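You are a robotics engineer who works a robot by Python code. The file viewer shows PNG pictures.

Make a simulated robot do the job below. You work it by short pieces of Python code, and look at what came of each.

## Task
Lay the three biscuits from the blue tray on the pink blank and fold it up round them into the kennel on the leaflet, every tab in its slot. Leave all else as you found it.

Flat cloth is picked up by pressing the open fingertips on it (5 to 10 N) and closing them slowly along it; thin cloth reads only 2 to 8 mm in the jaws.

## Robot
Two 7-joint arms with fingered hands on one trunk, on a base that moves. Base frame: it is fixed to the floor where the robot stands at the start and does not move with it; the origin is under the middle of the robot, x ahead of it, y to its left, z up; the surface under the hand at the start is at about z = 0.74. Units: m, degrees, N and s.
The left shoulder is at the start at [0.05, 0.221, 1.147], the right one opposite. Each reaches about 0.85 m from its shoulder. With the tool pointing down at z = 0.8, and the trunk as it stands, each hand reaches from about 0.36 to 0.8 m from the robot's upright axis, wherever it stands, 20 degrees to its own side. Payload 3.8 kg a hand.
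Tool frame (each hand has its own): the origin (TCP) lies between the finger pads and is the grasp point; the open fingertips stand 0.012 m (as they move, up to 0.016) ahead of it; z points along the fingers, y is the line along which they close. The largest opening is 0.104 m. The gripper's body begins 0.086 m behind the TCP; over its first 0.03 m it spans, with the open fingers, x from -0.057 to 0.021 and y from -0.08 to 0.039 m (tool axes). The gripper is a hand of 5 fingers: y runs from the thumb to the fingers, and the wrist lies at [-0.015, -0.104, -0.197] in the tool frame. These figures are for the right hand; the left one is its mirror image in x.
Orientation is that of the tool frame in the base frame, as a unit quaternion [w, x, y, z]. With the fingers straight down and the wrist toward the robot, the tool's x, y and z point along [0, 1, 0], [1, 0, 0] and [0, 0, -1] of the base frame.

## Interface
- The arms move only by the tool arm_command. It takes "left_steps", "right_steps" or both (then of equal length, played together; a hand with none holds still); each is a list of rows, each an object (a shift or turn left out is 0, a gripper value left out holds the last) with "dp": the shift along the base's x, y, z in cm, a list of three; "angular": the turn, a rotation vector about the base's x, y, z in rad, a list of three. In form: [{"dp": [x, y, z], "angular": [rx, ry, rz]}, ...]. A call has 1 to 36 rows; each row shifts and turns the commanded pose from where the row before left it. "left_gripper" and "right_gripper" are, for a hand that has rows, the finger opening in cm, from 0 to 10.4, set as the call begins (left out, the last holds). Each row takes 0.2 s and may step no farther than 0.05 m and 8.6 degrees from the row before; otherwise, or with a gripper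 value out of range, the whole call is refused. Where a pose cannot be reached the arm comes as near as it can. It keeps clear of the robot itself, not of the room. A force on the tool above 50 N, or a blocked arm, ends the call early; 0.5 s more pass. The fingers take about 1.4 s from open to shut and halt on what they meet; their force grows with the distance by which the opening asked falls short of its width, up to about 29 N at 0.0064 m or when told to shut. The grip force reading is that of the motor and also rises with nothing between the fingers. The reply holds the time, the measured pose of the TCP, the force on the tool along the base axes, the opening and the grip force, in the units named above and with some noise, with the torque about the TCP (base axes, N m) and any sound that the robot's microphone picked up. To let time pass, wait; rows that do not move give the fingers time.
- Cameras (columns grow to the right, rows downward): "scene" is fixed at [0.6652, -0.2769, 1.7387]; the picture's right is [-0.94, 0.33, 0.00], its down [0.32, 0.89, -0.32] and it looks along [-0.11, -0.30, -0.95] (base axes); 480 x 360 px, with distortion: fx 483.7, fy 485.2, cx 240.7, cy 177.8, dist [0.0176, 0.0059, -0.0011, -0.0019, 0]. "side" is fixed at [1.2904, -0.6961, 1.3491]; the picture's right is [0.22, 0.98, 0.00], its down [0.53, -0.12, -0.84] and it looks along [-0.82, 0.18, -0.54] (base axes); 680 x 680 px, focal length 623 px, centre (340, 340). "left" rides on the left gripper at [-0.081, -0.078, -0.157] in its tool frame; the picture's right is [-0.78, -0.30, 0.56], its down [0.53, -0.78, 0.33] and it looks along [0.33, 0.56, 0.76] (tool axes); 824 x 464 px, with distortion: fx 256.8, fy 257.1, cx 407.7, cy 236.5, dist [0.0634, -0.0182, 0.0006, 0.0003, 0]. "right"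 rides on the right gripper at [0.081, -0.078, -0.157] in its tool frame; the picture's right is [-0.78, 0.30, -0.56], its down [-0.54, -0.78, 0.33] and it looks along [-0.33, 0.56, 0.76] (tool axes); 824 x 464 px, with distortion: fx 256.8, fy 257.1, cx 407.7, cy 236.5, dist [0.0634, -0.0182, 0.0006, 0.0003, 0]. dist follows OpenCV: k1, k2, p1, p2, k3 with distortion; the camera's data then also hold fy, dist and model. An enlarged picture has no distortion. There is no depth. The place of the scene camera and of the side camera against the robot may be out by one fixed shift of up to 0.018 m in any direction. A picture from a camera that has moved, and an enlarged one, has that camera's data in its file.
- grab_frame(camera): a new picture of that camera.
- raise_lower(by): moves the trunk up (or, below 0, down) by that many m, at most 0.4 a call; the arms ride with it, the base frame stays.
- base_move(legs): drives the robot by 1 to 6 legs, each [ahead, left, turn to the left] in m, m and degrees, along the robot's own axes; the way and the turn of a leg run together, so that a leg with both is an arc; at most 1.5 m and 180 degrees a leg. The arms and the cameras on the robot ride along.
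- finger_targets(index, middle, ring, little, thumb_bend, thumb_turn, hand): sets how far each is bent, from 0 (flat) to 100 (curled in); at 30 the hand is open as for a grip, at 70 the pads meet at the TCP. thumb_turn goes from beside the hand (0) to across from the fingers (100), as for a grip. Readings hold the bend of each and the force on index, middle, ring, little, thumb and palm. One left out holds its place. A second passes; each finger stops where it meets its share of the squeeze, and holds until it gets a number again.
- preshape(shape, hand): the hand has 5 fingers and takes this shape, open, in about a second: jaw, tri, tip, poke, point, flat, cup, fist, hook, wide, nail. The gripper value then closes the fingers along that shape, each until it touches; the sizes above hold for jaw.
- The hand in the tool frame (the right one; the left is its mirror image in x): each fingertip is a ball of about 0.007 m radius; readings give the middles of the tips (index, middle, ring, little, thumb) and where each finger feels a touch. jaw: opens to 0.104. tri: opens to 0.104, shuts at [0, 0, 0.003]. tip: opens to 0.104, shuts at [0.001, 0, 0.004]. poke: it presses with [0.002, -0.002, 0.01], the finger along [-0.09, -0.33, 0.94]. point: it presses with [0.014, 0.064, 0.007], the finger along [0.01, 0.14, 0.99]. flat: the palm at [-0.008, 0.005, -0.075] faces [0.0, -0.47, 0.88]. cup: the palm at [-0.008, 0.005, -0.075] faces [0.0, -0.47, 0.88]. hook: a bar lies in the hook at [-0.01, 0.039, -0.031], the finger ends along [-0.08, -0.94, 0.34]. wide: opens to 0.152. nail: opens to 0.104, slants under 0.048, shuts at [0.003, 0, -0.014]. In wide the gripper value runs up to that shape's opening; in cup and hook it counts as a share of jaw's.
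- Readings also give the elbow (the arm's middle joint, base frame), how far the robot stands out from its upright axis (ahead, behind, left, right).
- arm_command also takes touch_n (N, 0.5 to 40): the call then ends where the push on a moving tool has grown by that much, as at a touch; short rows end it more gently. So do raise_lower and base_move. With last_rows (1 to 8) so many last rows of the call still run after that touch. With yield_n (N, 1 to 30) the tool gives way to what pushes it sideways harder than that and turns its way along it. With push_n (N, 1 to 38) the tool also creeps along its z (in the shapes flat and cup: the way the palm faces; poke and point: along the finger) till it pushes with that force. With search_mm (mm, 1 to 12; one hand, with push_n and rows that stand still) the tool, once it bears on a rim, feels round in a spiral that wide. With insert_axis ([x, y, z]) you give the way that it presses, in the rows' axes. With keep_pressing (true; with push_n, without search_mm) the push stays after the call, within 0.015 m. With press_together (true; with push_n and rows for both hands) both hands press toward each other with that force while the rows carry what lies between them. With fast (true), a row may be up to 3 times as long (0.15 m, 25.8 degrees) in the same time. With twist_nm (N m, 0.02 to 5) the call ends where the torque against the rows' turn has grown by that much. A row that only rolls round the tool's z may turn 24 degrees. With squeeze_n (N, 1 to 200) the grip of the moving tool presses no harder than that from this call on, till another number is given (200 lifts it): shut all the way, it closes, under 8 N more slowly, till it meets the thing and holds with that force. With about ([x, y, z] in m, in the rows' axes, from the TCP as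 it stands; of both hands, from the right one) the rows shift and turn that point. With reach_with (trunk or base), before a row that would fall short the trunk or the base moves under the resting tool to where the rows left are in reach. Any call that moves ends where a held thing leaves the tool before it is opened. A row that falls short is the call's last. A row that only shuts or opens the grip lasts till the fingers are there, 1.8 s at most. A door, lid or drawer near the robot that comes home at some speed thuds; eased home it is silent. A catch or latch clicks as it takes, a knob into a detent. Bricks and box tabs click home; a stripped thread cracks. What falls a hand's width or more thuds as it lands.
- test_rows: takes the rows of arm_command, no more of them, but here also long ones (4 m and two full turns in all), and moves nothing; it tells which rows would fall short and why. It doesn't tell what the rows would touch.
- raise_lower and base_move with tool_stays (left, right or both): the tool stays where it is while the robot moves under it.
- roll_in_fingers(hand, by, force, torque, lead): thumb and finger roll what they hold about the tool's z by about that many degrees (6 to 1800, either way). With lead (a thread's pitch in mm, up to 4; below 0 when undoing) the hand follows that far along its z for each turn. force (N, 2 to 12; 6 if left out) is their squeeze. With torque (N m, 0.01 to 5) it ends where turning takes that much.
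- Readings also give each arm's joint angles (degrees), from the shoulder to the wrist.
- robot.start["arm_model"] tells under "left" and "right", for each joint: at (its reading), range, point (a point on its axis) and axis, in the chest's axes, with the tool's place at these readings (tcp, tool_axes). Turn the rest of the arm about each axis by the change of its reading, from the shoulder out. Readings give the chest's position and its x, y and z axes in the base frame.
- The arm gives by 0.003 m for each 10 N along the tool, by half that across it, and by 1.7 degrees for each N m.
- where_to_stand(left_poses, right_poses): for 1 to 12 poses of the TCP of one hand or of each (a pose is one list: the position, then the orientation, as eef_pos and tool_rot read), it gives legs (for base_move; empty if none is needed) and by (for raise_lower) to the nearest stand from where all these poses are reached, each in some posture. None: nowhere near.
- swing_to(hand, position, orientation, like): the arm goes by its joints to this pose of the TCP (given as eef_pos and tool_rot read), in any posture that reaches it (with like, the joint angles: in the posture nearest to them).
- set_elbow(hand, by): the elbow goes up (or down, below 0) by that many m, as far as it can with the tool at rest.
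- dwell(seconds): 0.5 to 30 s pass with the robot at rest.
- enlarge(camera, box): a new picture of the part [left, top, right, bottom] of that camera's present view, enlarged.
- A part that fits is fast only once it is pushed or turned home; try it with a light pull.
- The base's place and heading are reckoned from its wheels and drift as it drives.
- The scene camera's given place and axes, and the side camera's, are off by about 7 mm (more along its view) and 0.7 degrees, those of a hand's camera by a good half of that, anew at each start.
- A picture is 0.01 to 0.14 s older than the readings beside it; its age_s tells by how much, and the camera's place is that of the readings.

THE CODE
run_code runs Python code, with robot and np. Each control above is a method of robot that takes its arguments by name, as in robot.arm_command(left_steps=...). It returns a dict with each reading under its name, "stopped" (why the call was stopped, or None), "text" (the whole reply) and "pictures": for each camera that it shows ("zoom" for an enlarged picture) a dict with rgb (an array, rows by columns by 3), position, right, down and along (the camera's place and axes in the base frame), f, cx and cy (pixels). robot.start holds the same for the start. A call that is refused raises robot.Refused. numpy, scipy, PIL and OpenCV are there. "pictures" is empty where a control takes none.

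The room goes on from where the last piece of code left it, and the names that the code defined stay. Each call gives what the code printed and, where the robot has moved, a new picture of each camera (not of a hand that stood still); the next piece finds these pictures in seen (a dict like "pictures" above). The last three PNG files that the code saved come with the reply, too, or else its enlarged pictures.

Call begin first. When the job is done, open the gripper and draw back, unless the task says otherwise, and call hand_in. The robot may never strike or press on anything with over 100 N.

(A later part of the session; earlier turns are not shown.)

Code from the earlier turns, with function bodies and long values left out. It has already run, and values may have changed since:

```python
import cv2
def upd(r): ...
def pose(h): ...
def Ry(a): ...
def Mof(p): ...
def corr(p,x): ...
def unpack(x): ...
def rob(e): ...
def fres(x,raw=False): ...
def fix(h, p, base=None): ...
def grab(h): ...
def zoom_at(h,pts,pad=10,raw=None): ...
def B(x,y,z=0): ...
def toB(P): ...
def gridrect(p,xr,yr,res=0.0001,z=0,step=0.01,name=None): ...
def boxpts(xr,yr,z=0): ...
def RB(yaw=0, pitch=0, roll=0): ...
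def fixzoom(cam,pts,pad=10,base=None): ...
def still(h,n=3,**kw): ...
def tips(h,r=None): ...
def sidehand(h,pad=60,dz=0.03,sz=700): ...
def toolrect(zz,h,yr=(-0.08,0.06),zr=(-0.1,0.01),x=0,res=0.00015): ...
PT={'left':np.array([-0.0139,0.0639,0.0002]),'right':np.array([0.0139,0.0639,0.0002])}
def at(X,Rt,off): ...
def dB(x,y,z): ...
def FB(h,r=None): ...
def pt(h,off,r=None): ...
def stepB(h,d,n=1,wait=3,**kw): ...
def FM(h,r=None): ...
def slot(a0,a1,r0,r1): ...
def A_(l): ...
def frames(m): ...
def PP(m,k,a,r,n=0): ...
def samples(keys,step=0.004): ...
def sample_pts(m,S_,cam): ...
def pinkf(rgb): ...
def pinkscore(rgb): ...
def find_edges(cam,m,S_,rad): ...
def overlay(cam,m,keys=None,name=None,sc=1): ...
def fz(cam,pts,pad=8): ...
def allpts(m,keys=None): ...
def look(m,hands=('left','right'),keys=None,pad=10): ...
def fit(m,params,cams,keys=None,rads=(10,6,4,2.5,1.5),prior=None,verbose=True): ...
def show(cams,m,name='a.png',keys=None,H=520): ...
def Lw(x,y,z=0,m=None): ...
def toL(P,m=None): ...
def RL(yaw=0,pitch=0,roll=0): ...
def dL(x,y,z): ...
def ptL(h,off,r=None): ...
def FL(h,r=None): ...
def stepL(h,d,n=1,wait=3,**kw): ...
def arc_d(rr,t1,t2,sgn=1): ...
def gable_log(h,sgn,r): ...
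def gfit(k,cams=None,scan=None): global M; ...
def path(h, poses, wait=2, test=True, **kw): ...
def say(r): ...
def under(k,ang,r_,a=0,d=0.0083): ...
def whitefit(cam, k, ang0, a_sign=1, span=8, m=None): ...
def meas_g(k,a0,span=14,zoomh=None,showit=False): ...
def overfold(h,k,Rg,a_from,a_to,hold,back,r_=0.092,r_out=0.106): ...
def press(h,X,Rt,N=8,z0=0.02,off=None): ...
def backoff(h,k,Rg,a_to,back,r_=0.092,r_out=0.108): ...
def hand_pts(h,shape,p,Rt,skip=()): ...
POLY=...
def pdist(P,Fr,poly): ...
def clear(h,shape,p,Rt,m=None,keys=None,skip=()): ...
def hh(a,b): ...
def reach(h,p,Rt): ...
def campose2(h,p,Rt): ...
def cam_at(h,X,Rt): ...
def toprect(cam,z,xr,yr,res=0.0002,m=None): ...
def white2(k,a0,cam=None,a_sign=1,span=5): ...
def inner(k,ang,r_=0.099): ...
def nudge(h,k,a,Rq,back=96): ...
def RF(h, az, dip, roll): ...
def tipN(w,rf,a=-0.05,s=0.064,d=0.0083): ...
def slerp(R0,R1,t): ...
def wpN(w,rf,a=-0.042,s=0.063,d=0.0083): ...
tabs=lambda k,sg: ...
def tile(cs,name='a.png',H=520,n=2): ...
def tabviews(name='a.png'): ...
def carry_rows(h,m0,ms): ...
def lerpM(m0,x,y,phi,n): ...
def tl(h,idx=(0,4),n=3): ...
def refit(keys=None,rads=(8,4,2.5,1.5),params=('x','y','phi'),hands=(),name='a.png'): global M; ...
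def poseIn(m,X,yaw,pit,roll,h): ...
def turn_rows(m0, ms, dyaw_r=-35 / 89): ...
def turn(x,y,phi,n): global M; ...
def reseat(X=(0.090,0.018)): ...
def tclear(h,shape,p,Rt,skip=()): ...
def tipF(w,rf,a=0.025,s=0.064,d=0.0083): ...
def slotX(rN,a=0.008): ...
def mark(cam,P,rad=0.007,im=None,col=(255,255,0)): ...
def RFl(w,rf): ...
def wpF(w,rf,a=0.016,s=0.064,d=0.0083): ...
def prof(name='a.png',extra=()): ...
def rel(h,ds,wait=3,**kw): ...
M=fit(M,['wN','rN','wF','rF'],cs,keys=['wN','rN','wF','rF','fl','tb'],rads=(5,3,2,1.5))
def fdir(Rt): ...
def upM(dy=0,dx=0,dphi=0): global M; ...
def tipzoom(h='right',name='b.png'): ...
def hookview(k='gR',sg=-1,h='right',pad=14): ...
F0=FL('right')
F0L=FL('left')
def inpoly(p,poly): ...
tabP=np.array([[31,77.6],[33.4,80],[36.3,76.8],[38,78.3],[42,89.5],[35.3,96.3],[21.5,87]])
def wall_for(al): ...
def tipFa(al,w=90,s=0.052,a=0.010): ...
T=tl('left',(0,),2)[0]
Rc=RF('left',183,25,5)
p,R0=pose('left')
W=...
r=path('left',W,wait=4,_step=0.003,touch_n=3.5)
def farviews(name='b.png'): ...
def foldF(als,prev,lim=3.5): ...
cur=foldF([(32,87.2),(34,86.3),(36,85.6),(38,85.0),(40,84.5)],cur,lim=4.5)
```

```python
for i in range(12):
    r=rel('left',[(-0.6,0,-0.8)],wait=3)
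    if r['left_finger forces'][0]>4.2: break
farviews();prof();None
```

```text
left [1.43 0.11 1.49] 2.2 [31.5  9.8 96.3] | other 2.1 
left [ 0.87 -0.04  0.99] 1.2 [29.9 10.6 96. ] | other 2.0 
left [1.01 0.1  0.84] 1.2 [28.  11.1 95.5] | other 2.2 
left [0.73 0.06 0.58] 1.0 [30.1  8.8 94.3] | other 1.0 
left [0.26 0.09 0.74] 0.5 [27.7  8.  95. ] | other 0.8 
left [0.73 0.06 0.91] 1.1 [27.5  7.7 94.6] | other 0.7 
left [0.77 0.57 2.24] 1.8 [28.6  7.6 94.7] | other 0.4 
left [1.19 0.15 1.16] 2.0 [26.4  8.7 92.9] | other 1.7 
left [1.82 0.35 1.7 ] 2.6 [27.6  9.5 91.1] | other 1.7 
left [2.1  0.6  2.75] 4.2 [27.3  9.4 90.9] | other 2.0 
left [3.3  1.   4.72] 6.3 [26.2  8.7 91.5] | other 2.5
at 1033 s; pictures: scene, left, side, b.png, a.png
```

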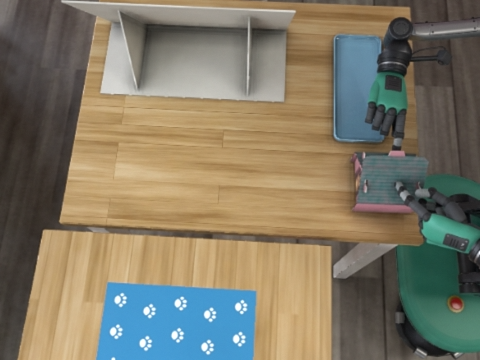

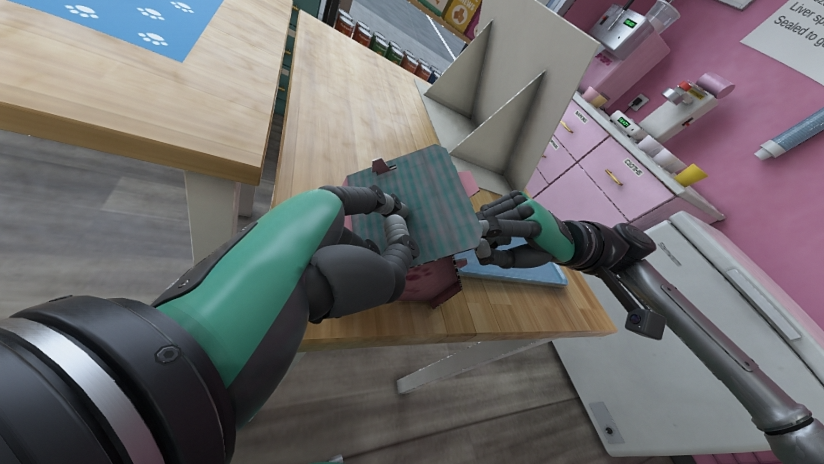

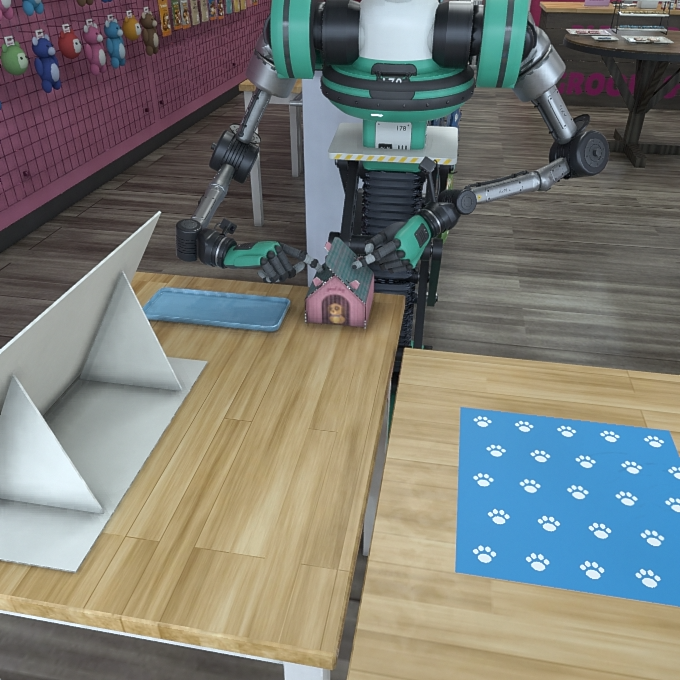

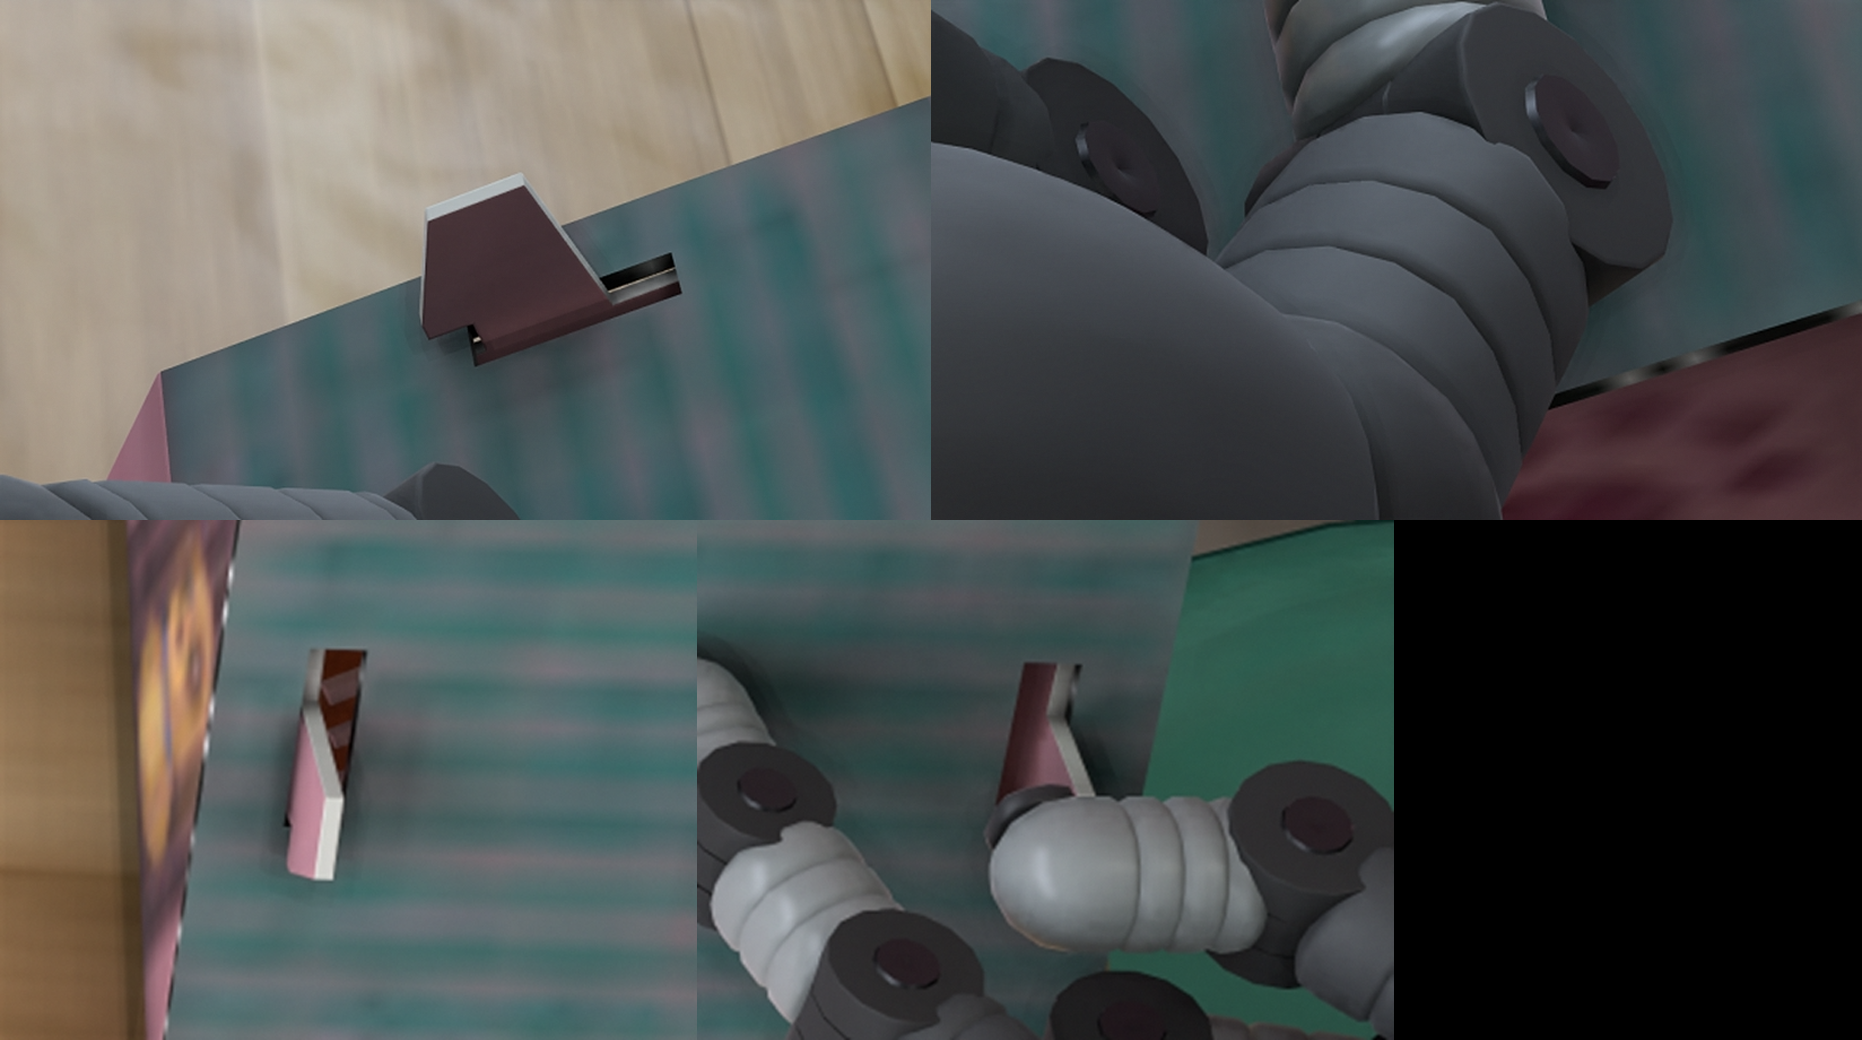

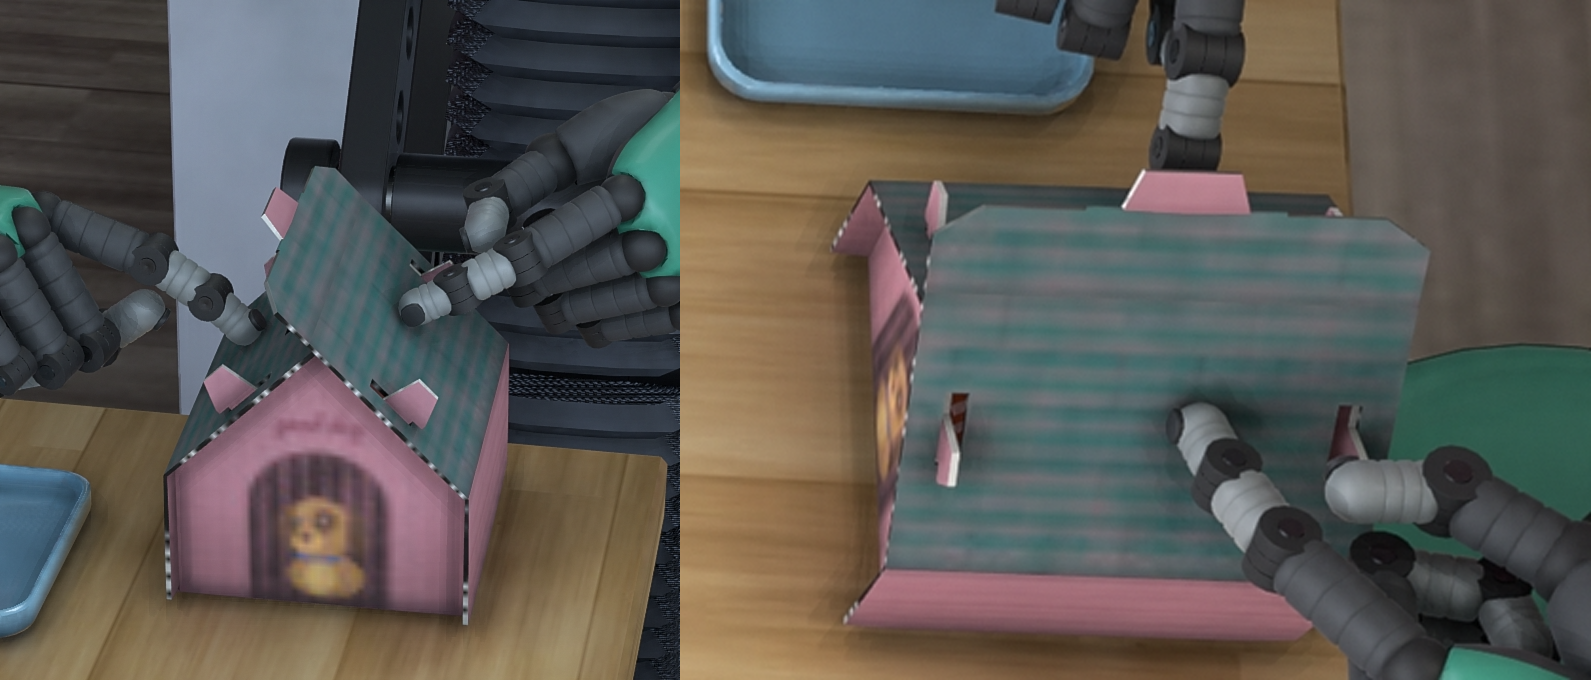

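```python
r=upd(robot.dwell(seconds=3));say(r)
r=rel('left',[(0.7,0,0.7)]*6,wait=2)
r=rel('left',[(1.0,0,1.0)]*8,wait=2)
M.update(wF=90,rF=42.5,wN=89.5,rN=44)
upM()
Z=farviews()
Xs=toL(PP(M,'rF',0.006,0.014,-0.008))*1000;print(Xs,{k:v[0] for k,v in clear('left','point',*at(Lw(*(Xs/1000)),Rc,PT['left']),keys=['gL','gR','rF','wF'],skip=(19,)).items()},tclear('left','point',*at(Lw(*(Xs/1000)),Rc,PT['left'])))
prof();None
```

```text
left [ 0.16 -0.    0.38] 0.3 [28.6 10.2 93.3] | other 1.7 
left [-0.05 -0.07 -0.09] 0.0 [ 34.9   9.6 102.1] | other 1.6 
fit {'x': np.float64(-181.71), 'y': np.float64(-19.12), 'phi': np.float64(87.08)} [37, 19]
[51.44    6.     69.4266] {'gL': 22.3, 'gR': 56.4, 'rF': 14.9, 'wF': 16.6, 'table': 32.0} {'table': 29.5, 't2': 141.6, 'tray': 155.4, 'leaf': 315.1}
at 1040 s; pictures: scene, right, left, side, b.png, a.png
```

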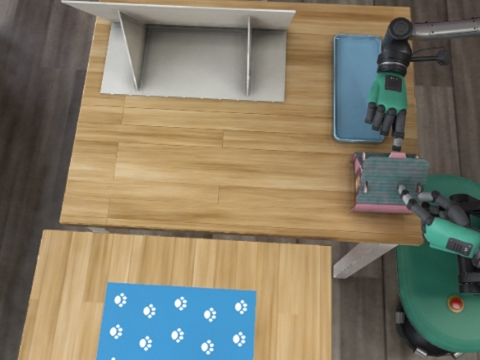

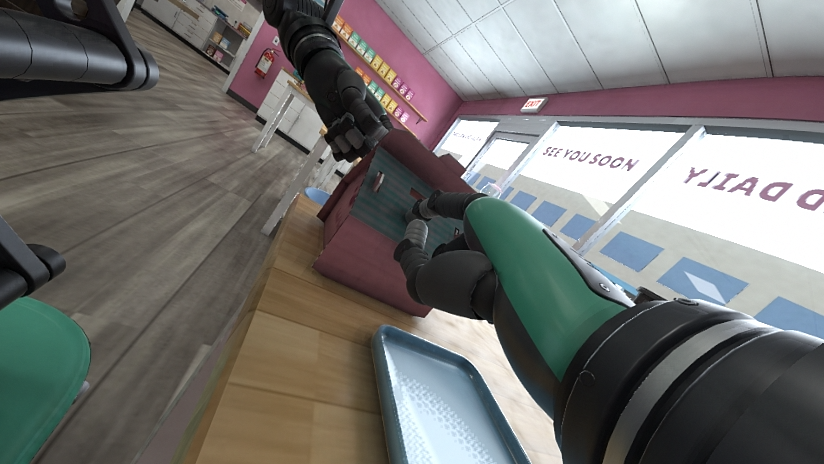

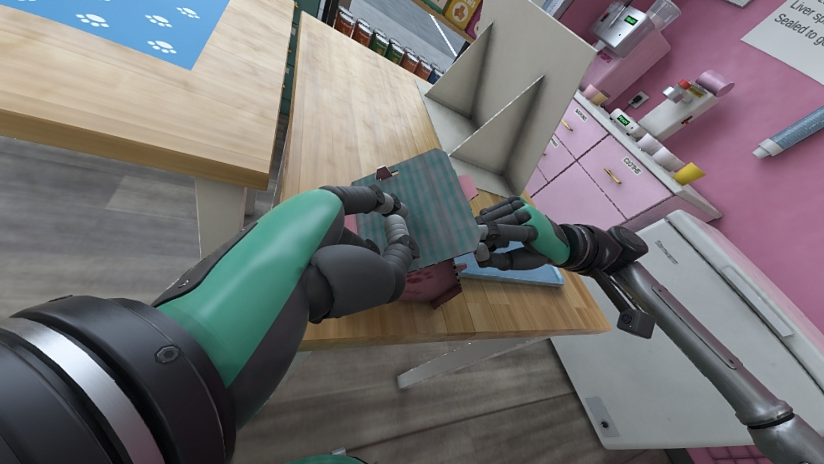

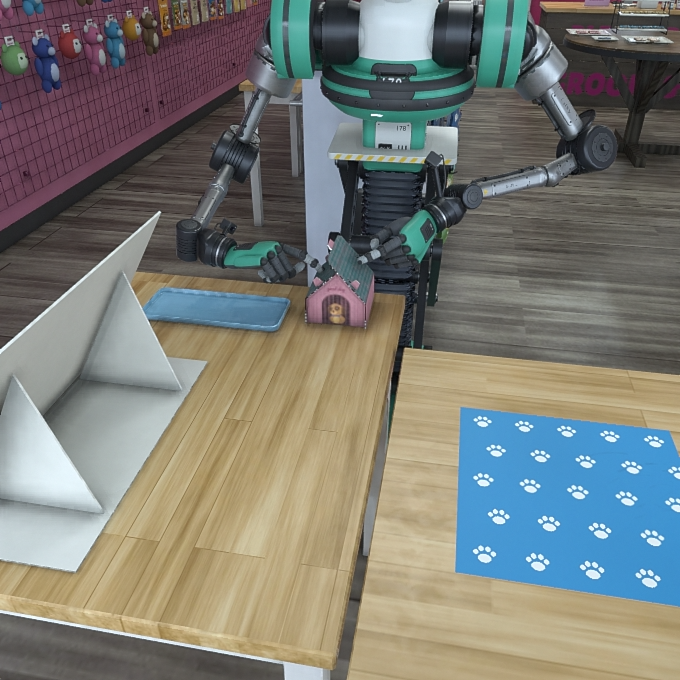

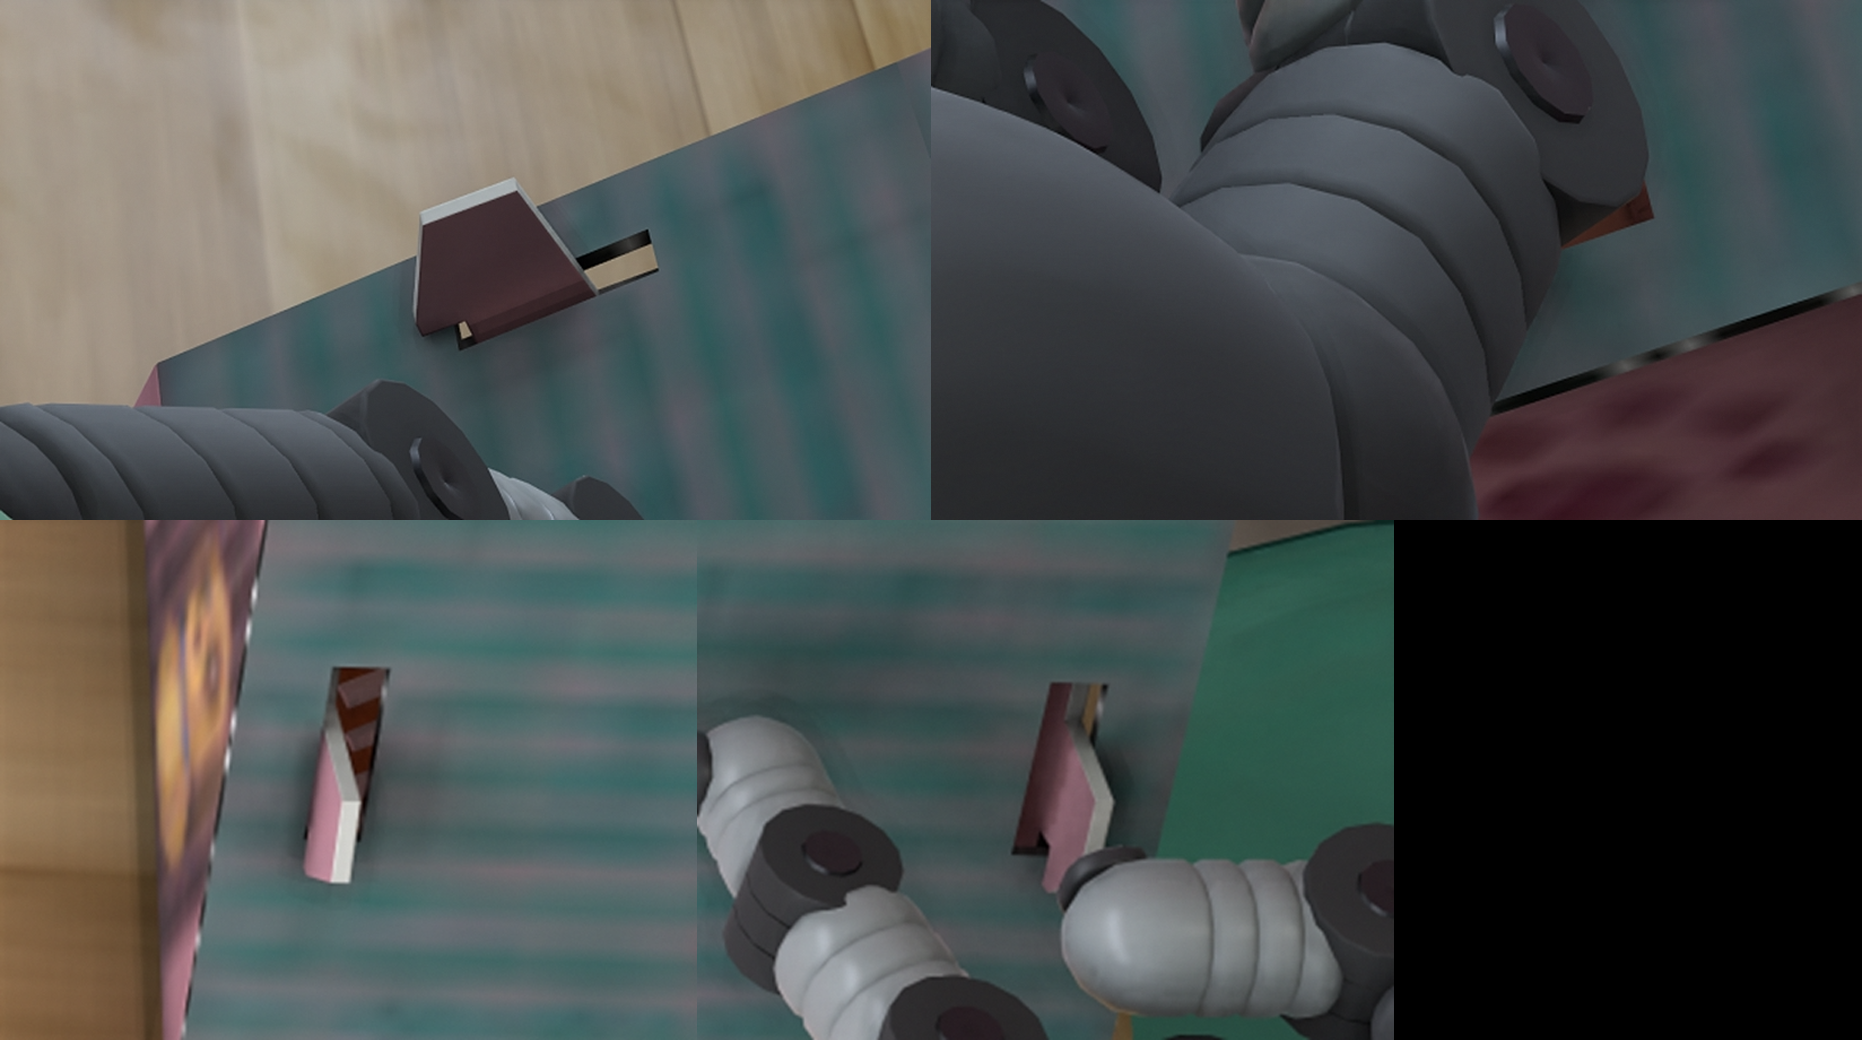

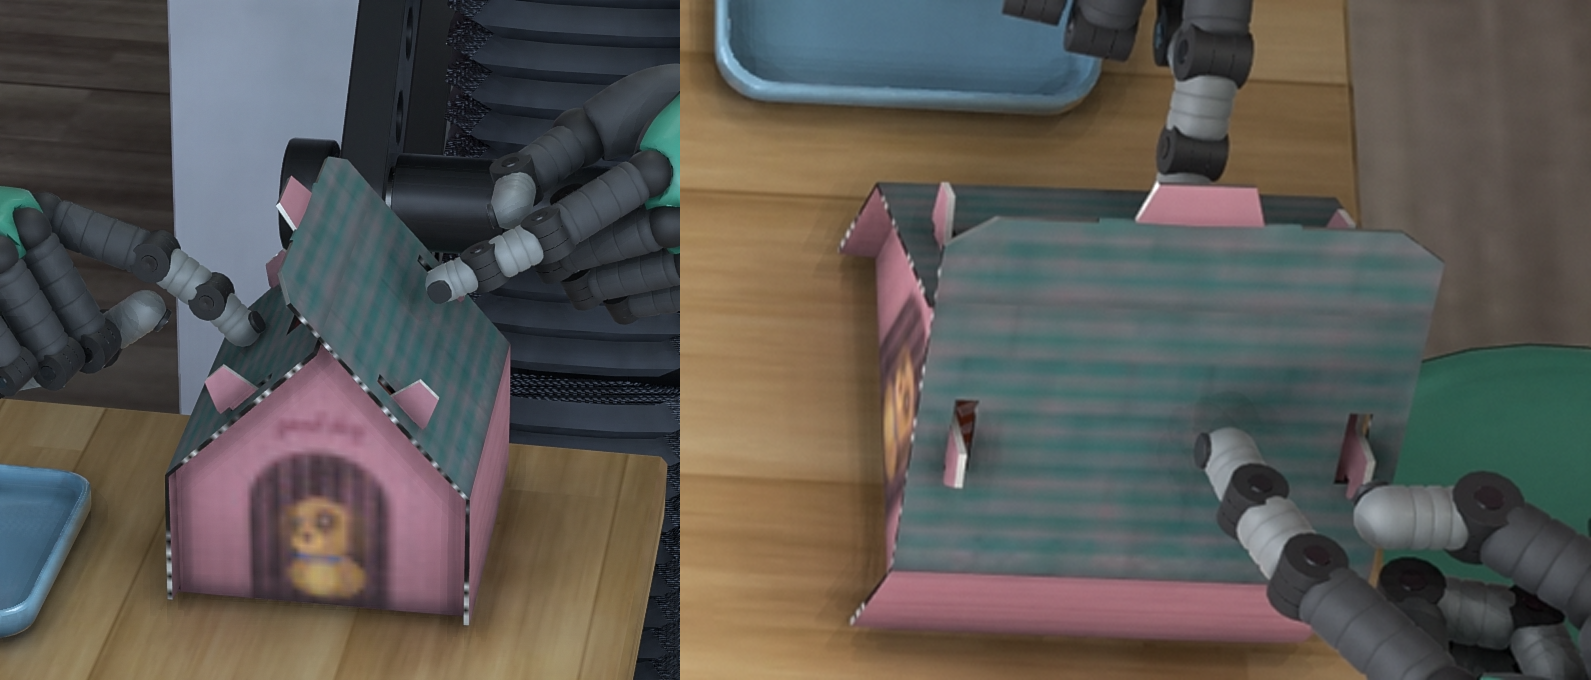

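```python
Xs=toL(PP(M,'rF',0.002,0.014,-0.008))*1000
r=path('left',[at(Lw(0.050,0.004,0.088),Rc,PT['left']),at(Lw(*((Xs+[4,0,1.5])/1000)),Rc,PT['left'])],wait=3,_step=0.004)
print(tl('left',(0,),2),Xs)
for i in range(9):
    r=rel('left',[(-0.8,0,-0.2)],wait=3)
    if r['left_finger forces'][0]>0.9: break
r=rel('right',[(-0.7,0,0.7)]*6+[(-2,0,1.5)]*8,wait=2)
print(r['left_finger forces'][0])
cs=upM()
cs=[fz('side',allpts(M,['fl','tb','rF']),12),fz('scene',allpts(M,['fl','tb','rF']),12),zoom_at('right',allpts(M,['fl','tb']),20)]
M=fit(M,['rF','fl'],cs[:2],keys=['rF','fl','tb'],rads=(3,2,1.5))
show(cs,M,keys=['rF','fl','tb','rN'])
```

```text
[[56.3  1.7 72. ]] [51.44    2.     69.4266]
left [-0.08 -0.44 -0.08] 0.1 [56.3  1.7 72. ] | other 0.4 
left [-0.38  0.05  0.21] 0.0 [53.4  3.1 69.7] | other 0.3 
left [-0.48  0.15 -0.09] 0.0 [54.3  1.6 70.7] | other 0.3 
left [-0.29 -0.13  0.02] 0.0 [53.5  3.4 69.6] | other 0.3 
left [-0.08  0.25 -0.3 ] 0.0 [52.5  2.4 70. ] | other 0.2 
left [-0.09 -0.1   0.04] 0.3 [50.8  3.2 70.2] | other 0.1 
left [ 0.48 -0.24  0.4 ] 0.7 [52.2  2.1 71. ] | other 0.3 
left [0.74 0.02 0.87] 1.4 [49.9  3.6 70.5] | other 1.4 
right [0.08 0.26 0.41] 0.0 [-59.3  11.1  94.2] | other 0.8 
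0.8
fit {'x': np.float64(-181.33), 'y': np.float64(-19.22), 'phi': np.float64(86.73)} [49, 23]
fit {'rF': np.float64(45.44), 'fl': np.float64(-12.77)} [20, 14]
at 1055 s; pictures: scene, right, left, side, a.png
```

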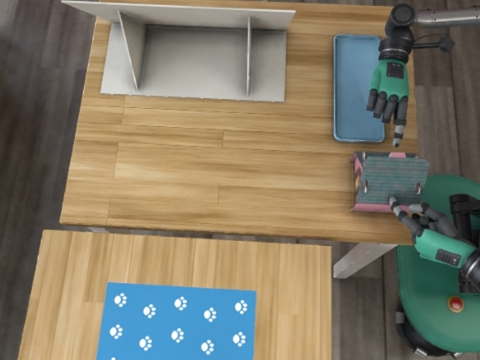

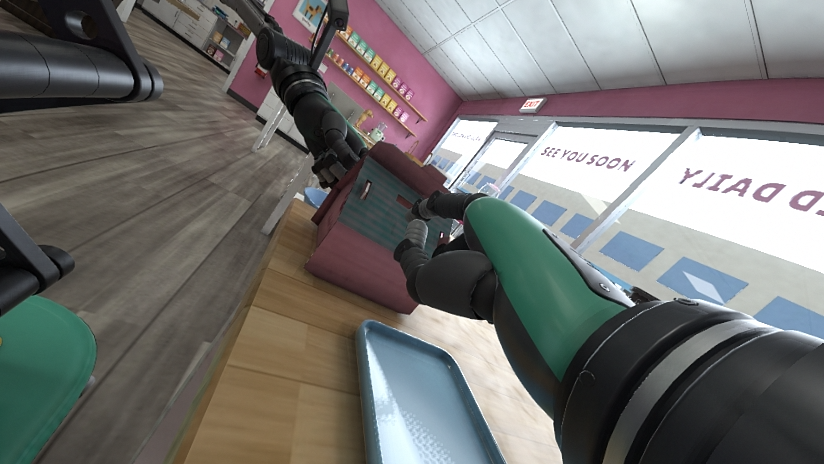

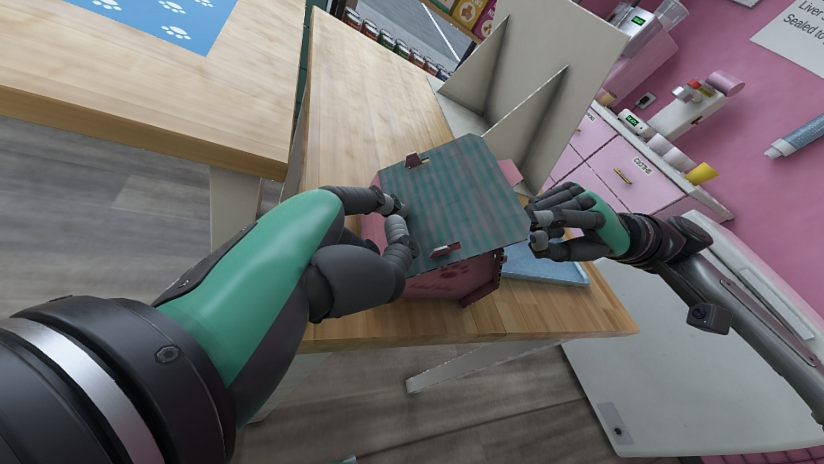

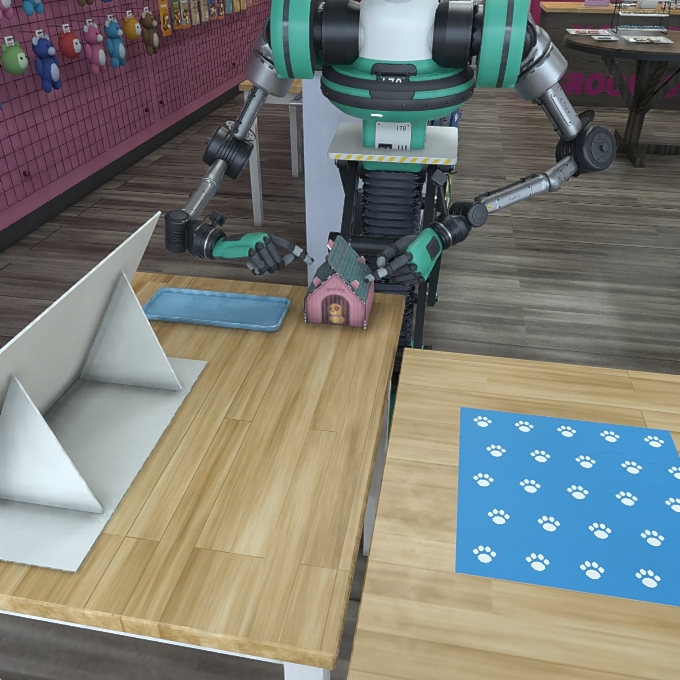

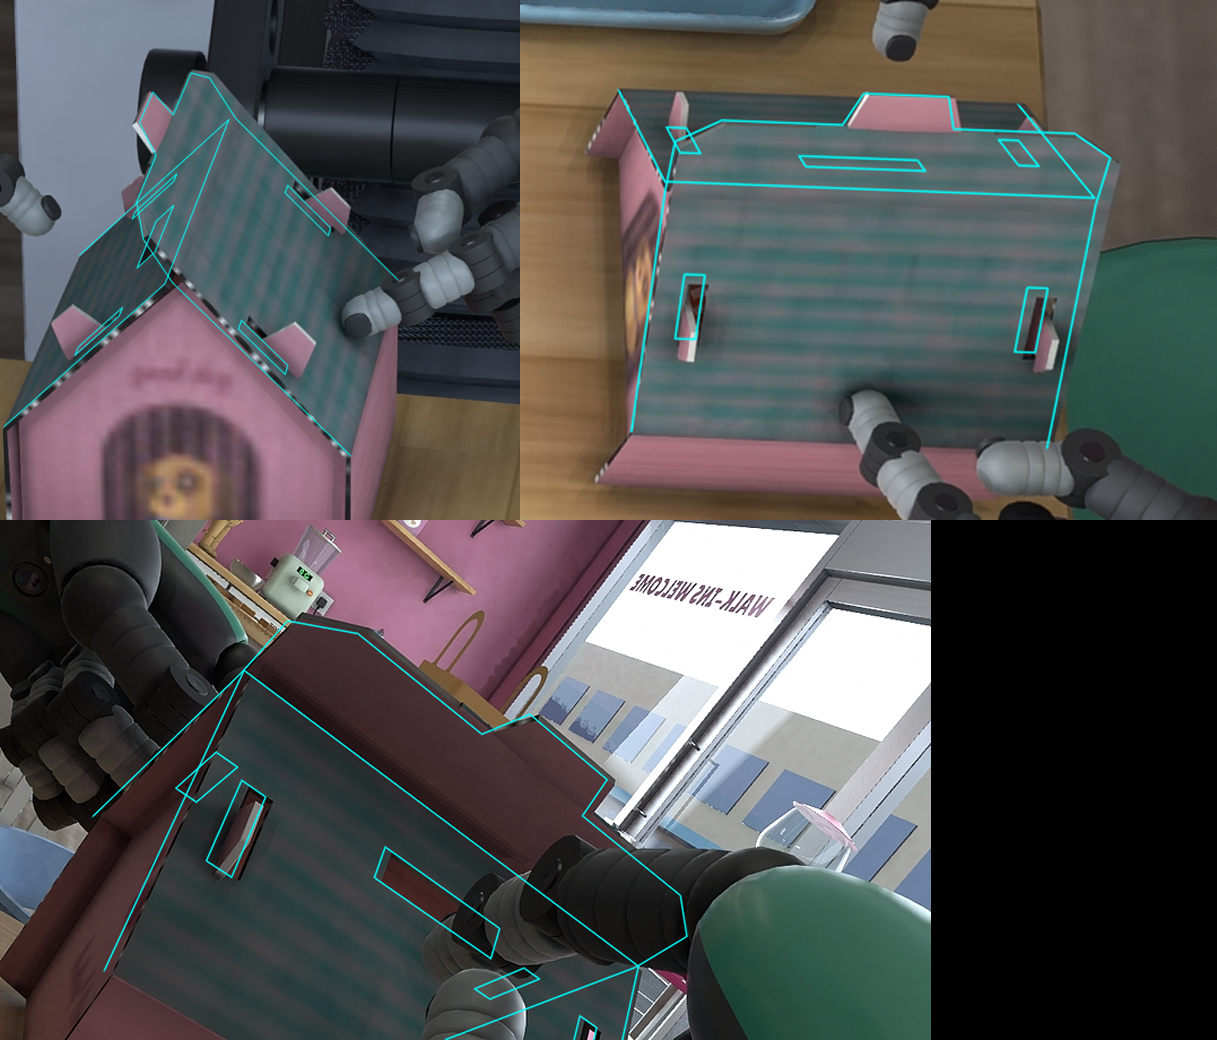

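```python
import inspect
M.update(rF=42, fl=0, tb=0, wF=90, wN=89.5, rN=42)
print(M)
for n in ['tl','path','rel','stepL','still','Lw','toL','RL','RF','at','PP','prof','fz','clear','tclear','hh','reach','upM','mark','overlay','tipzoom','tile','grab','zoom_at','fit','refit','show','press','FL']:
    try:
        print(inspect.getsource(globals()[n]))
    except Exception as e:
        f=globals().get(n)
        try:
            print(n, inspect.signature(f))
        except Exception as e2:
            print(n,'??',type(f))
print(PT)
```

```text
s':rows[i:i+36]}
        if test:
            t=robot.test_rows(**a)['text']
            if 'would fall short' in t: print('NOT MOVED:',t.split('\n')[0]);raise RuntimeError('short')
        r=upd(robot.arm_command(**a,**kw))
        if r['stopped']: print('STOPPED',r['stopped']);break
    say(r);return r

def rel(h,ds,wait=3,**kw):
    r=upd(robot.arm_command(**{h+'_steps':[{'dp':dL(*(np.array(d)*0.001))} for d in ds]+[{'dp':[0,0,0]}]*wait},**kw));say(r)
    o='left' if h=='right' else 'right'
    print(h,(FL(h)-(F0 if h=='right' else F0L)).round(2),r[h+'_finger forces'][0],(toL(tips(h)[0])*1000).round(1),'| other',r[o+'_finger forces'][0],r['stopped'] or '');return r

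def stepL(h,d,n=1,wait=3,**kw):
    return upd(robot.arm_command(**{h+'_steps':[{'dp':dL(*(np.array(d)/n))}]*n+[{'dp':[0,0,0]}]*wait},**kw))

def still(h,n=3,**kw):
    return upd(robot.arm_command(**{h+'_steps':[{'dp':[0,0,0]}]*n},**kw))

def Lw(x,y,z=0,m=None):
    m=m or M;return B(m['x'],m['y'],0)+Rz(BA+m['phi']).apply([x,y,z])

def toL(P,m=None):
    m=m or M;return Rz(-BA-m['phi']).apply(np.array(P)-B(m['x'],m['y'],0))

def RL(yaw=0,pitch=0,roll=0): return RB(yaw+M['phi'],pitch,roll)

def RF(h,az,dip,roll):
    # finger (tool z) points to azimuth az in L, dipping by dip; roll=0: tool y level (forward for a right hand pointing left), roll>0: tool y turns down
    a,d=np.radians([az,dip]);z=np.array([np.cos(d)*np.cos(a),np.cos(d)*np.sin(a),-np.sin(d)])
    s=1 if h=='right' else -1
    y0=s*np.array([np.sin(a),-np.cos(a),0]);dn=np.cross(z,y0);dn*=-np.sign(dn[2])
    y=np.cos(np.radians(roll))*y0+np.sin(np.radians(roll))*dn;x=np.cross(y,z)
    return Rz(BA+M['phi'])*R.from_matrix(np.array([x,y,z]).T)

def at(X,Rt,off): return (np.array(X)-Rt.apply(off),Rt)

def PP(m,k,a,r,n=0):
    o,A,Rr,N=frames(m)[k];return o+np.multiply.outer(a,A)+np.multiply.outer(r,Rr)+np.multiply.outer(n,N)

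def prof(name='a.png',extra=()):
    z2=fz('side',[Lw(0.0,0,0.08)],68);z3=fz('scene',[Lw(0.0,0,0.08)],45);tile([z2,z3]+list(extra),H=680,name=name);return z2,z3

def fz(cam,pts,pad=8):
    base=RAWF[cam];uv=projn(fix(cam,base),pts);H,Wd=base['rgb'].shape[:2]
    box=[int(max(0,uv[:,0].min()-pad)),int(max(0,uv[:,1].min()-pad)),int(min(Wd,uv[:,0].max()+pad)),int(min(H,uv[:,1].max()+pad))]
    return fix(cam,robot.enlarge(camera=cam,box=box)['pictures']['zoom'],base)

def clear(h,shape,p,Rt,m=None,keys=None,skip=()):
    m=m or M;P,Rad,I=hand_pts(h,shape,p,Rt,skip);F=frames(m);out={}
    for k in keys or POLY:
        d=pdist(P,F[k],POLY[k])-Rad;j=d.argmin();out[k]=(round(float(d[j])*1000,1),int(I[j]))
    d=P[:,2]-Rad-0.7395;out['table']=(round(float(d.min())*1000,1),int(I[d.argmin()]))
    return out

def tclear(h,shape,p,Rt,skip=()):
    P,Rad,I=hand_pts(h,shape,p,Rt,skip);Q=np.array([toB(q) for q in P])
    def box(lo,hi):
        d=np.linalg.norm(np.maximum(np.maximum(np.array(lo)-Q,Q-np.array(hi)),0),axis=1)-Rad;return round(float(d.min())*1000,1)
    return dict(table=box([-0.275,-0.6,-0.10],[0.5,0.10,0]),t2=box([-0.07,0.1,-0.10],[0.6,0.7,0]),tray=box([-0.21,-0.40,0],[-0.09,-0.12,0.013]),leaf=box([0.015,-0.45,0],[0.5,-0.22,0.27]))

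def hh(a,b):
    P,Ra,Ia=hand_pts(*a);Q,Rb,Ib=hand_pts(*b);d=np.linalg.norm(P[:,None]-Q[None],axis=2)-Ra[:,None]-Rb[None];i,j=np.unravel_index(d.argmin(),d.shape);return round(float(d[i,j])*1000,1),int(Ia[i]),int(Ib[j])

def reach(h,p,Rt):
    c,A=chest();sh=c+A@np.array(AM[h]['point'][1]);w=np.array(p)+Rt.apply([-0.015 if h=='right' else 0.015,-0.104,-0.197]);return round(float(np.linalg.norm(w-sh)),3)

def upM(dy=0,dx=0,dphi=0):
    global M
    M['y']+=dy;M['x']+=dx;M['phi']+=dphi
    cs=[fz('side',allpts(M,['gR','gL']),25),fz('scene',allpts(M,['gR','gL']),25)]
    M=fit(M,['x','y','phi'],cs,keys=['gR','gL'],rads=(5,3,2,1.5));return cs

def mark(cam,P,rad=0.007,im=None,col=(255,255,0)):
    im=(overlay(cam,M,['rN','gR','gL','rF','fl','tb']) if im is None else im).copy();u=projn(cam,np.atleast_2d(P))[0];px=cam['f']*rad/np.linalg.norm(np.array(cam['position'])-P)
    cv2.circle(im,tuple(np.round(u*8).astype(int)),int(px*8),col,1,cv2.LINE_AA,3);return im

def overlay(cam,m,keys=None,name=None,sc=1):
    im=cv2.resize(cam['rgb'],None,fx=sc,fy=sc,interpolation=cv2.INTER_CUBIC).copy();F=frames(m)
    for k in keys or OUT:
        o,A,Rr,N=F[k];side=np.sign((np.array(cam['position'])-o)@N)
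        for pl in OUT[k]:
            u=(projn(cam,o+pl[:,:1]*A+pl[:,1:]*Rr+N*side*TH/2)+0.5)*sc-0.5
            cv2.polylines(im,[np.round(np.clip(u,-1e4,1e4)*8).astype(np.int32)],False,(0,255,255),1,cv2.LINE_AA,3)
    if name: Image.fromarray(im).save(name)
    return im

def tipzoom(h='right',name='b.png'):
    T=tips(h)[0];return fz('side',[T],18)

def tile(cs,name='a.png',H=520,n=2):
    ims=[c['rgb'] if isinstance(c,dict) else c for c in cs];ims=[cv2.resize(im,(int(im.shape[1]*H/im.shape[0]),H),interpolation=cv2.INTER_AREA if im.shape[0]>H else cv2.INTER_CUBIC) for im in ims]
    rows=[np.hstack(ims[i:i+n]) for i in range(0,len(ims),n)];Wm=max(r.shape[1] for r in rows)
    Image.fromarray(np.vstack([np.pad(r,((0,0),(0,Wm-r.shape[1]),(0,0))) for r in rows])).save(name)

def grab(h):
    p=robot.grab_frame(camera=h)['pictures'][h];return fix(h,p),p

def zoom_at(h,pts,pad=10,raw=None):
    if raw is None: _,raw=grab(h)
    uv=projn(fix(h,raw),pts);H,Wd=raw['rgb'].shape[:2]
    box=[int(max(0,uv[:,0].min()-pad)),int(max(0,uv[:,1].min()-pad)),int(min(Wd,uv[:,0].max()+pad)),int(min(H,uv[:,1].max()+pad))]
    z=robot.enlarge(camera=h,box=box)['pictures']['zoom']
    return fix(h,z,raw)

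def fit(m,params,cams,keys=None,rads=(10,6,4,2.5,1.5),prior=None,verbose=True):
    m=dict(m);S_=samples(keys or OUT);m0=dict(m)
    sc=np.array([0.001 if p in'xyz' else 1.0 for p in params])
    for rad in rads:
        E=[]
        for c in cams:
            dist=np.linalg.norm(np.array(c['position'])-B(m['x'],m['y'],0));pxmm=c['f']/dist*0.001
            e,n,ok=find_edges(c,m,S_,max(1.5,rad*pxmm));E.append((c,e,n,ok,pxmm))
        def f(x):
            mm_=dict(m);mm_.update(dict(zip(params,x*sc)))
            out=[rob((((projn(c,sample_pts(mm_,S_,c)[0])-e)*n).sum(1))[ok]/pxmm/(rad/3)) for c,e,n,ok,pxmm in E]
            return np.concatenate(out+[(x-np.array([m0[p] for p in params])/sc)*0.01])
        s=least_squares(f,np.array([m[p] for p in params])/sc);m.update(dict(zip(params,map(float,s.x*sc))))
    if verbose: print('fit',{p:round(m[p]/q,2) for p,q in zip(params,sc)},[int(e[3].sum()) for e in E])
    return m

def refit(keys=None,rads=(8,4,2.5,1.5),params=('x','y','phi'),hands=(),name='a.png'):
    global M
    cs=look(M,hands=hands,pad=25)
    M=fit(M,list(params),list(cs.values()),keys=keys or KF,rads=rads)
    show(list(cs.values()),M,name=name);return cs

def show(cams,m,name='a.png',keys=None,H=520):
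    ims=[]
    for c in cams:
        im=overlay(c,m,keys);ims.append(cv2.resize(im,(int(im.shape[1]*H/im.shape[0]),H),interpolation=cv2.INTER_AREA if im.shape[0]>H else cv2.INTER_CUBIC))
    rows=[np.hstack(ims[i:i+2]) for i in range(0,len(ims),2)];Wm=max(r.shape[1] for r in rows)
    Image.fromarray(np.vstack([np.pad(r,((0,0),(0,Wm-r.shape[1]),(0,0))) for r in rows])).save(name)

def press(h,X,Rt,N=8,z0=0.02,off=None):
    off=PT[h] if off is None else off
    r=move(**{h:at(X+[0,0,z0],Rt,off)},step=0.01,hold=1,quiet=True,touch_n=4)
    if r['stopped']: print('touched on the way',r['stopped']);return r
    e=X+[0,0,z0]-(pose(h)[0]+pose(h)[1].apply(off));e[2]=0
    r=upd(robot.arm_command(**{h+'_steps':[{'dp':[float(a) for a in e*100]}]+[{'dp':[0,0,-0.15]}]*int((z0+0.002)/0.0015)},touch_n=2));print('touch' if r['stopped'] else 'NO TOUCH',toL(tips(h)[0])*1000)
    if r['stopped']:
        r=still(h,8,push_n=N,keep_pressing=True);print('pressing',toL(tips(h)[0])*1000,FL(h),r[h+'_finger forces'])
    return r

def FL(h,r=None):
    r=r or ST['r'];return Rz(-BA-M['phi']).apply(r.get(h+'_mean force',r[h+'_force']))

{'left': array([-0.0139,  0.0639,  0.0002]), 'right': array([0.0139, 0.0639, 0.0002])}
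at 1055 s; pictures: none, as the robot has not moved
```

```python
print(M)
print({k:np.round(np.array(v)*1000,1).tolist() for k,v in POLY.items() if k in('fl','tb','rN','rF')})
prof()
```

```text
{'x': -0.1813290659157247, 'y': -0.019216805133456482, 'phi': 86.72968983877097, 'gR': 88.93776927143314, 'gL': 88.68855561614019, 'wN': 89.5, 'rN': 42, 'wF': 90, 'rF': 42, 'fl': 0, 'tb': 0, 'z': -0.0003, 'tx': 0.0, 'ty': 0.0}
{'rN': [[62.0, 0.0], [62.0, 76.5], [-62.0, 76.5], [-62.0, 0.0]], 'rF': [[62.0, 0.0], [62.0, 80.0], [-62.0, 80.0], [-62.0, 0.0]], 'fl': [[62.0, 0.0], [62.0, 16.8], [50.0, 24.7], [-50.0, 24.7], [-62.0, 16.8], [-62.0, 0.0]], 'tb': [[15.7, 0.0], [12.0, 11.0], [-12.0, 11.0], [-15.7, 0.0]]}
at 1055 s; pictures: a.png
```

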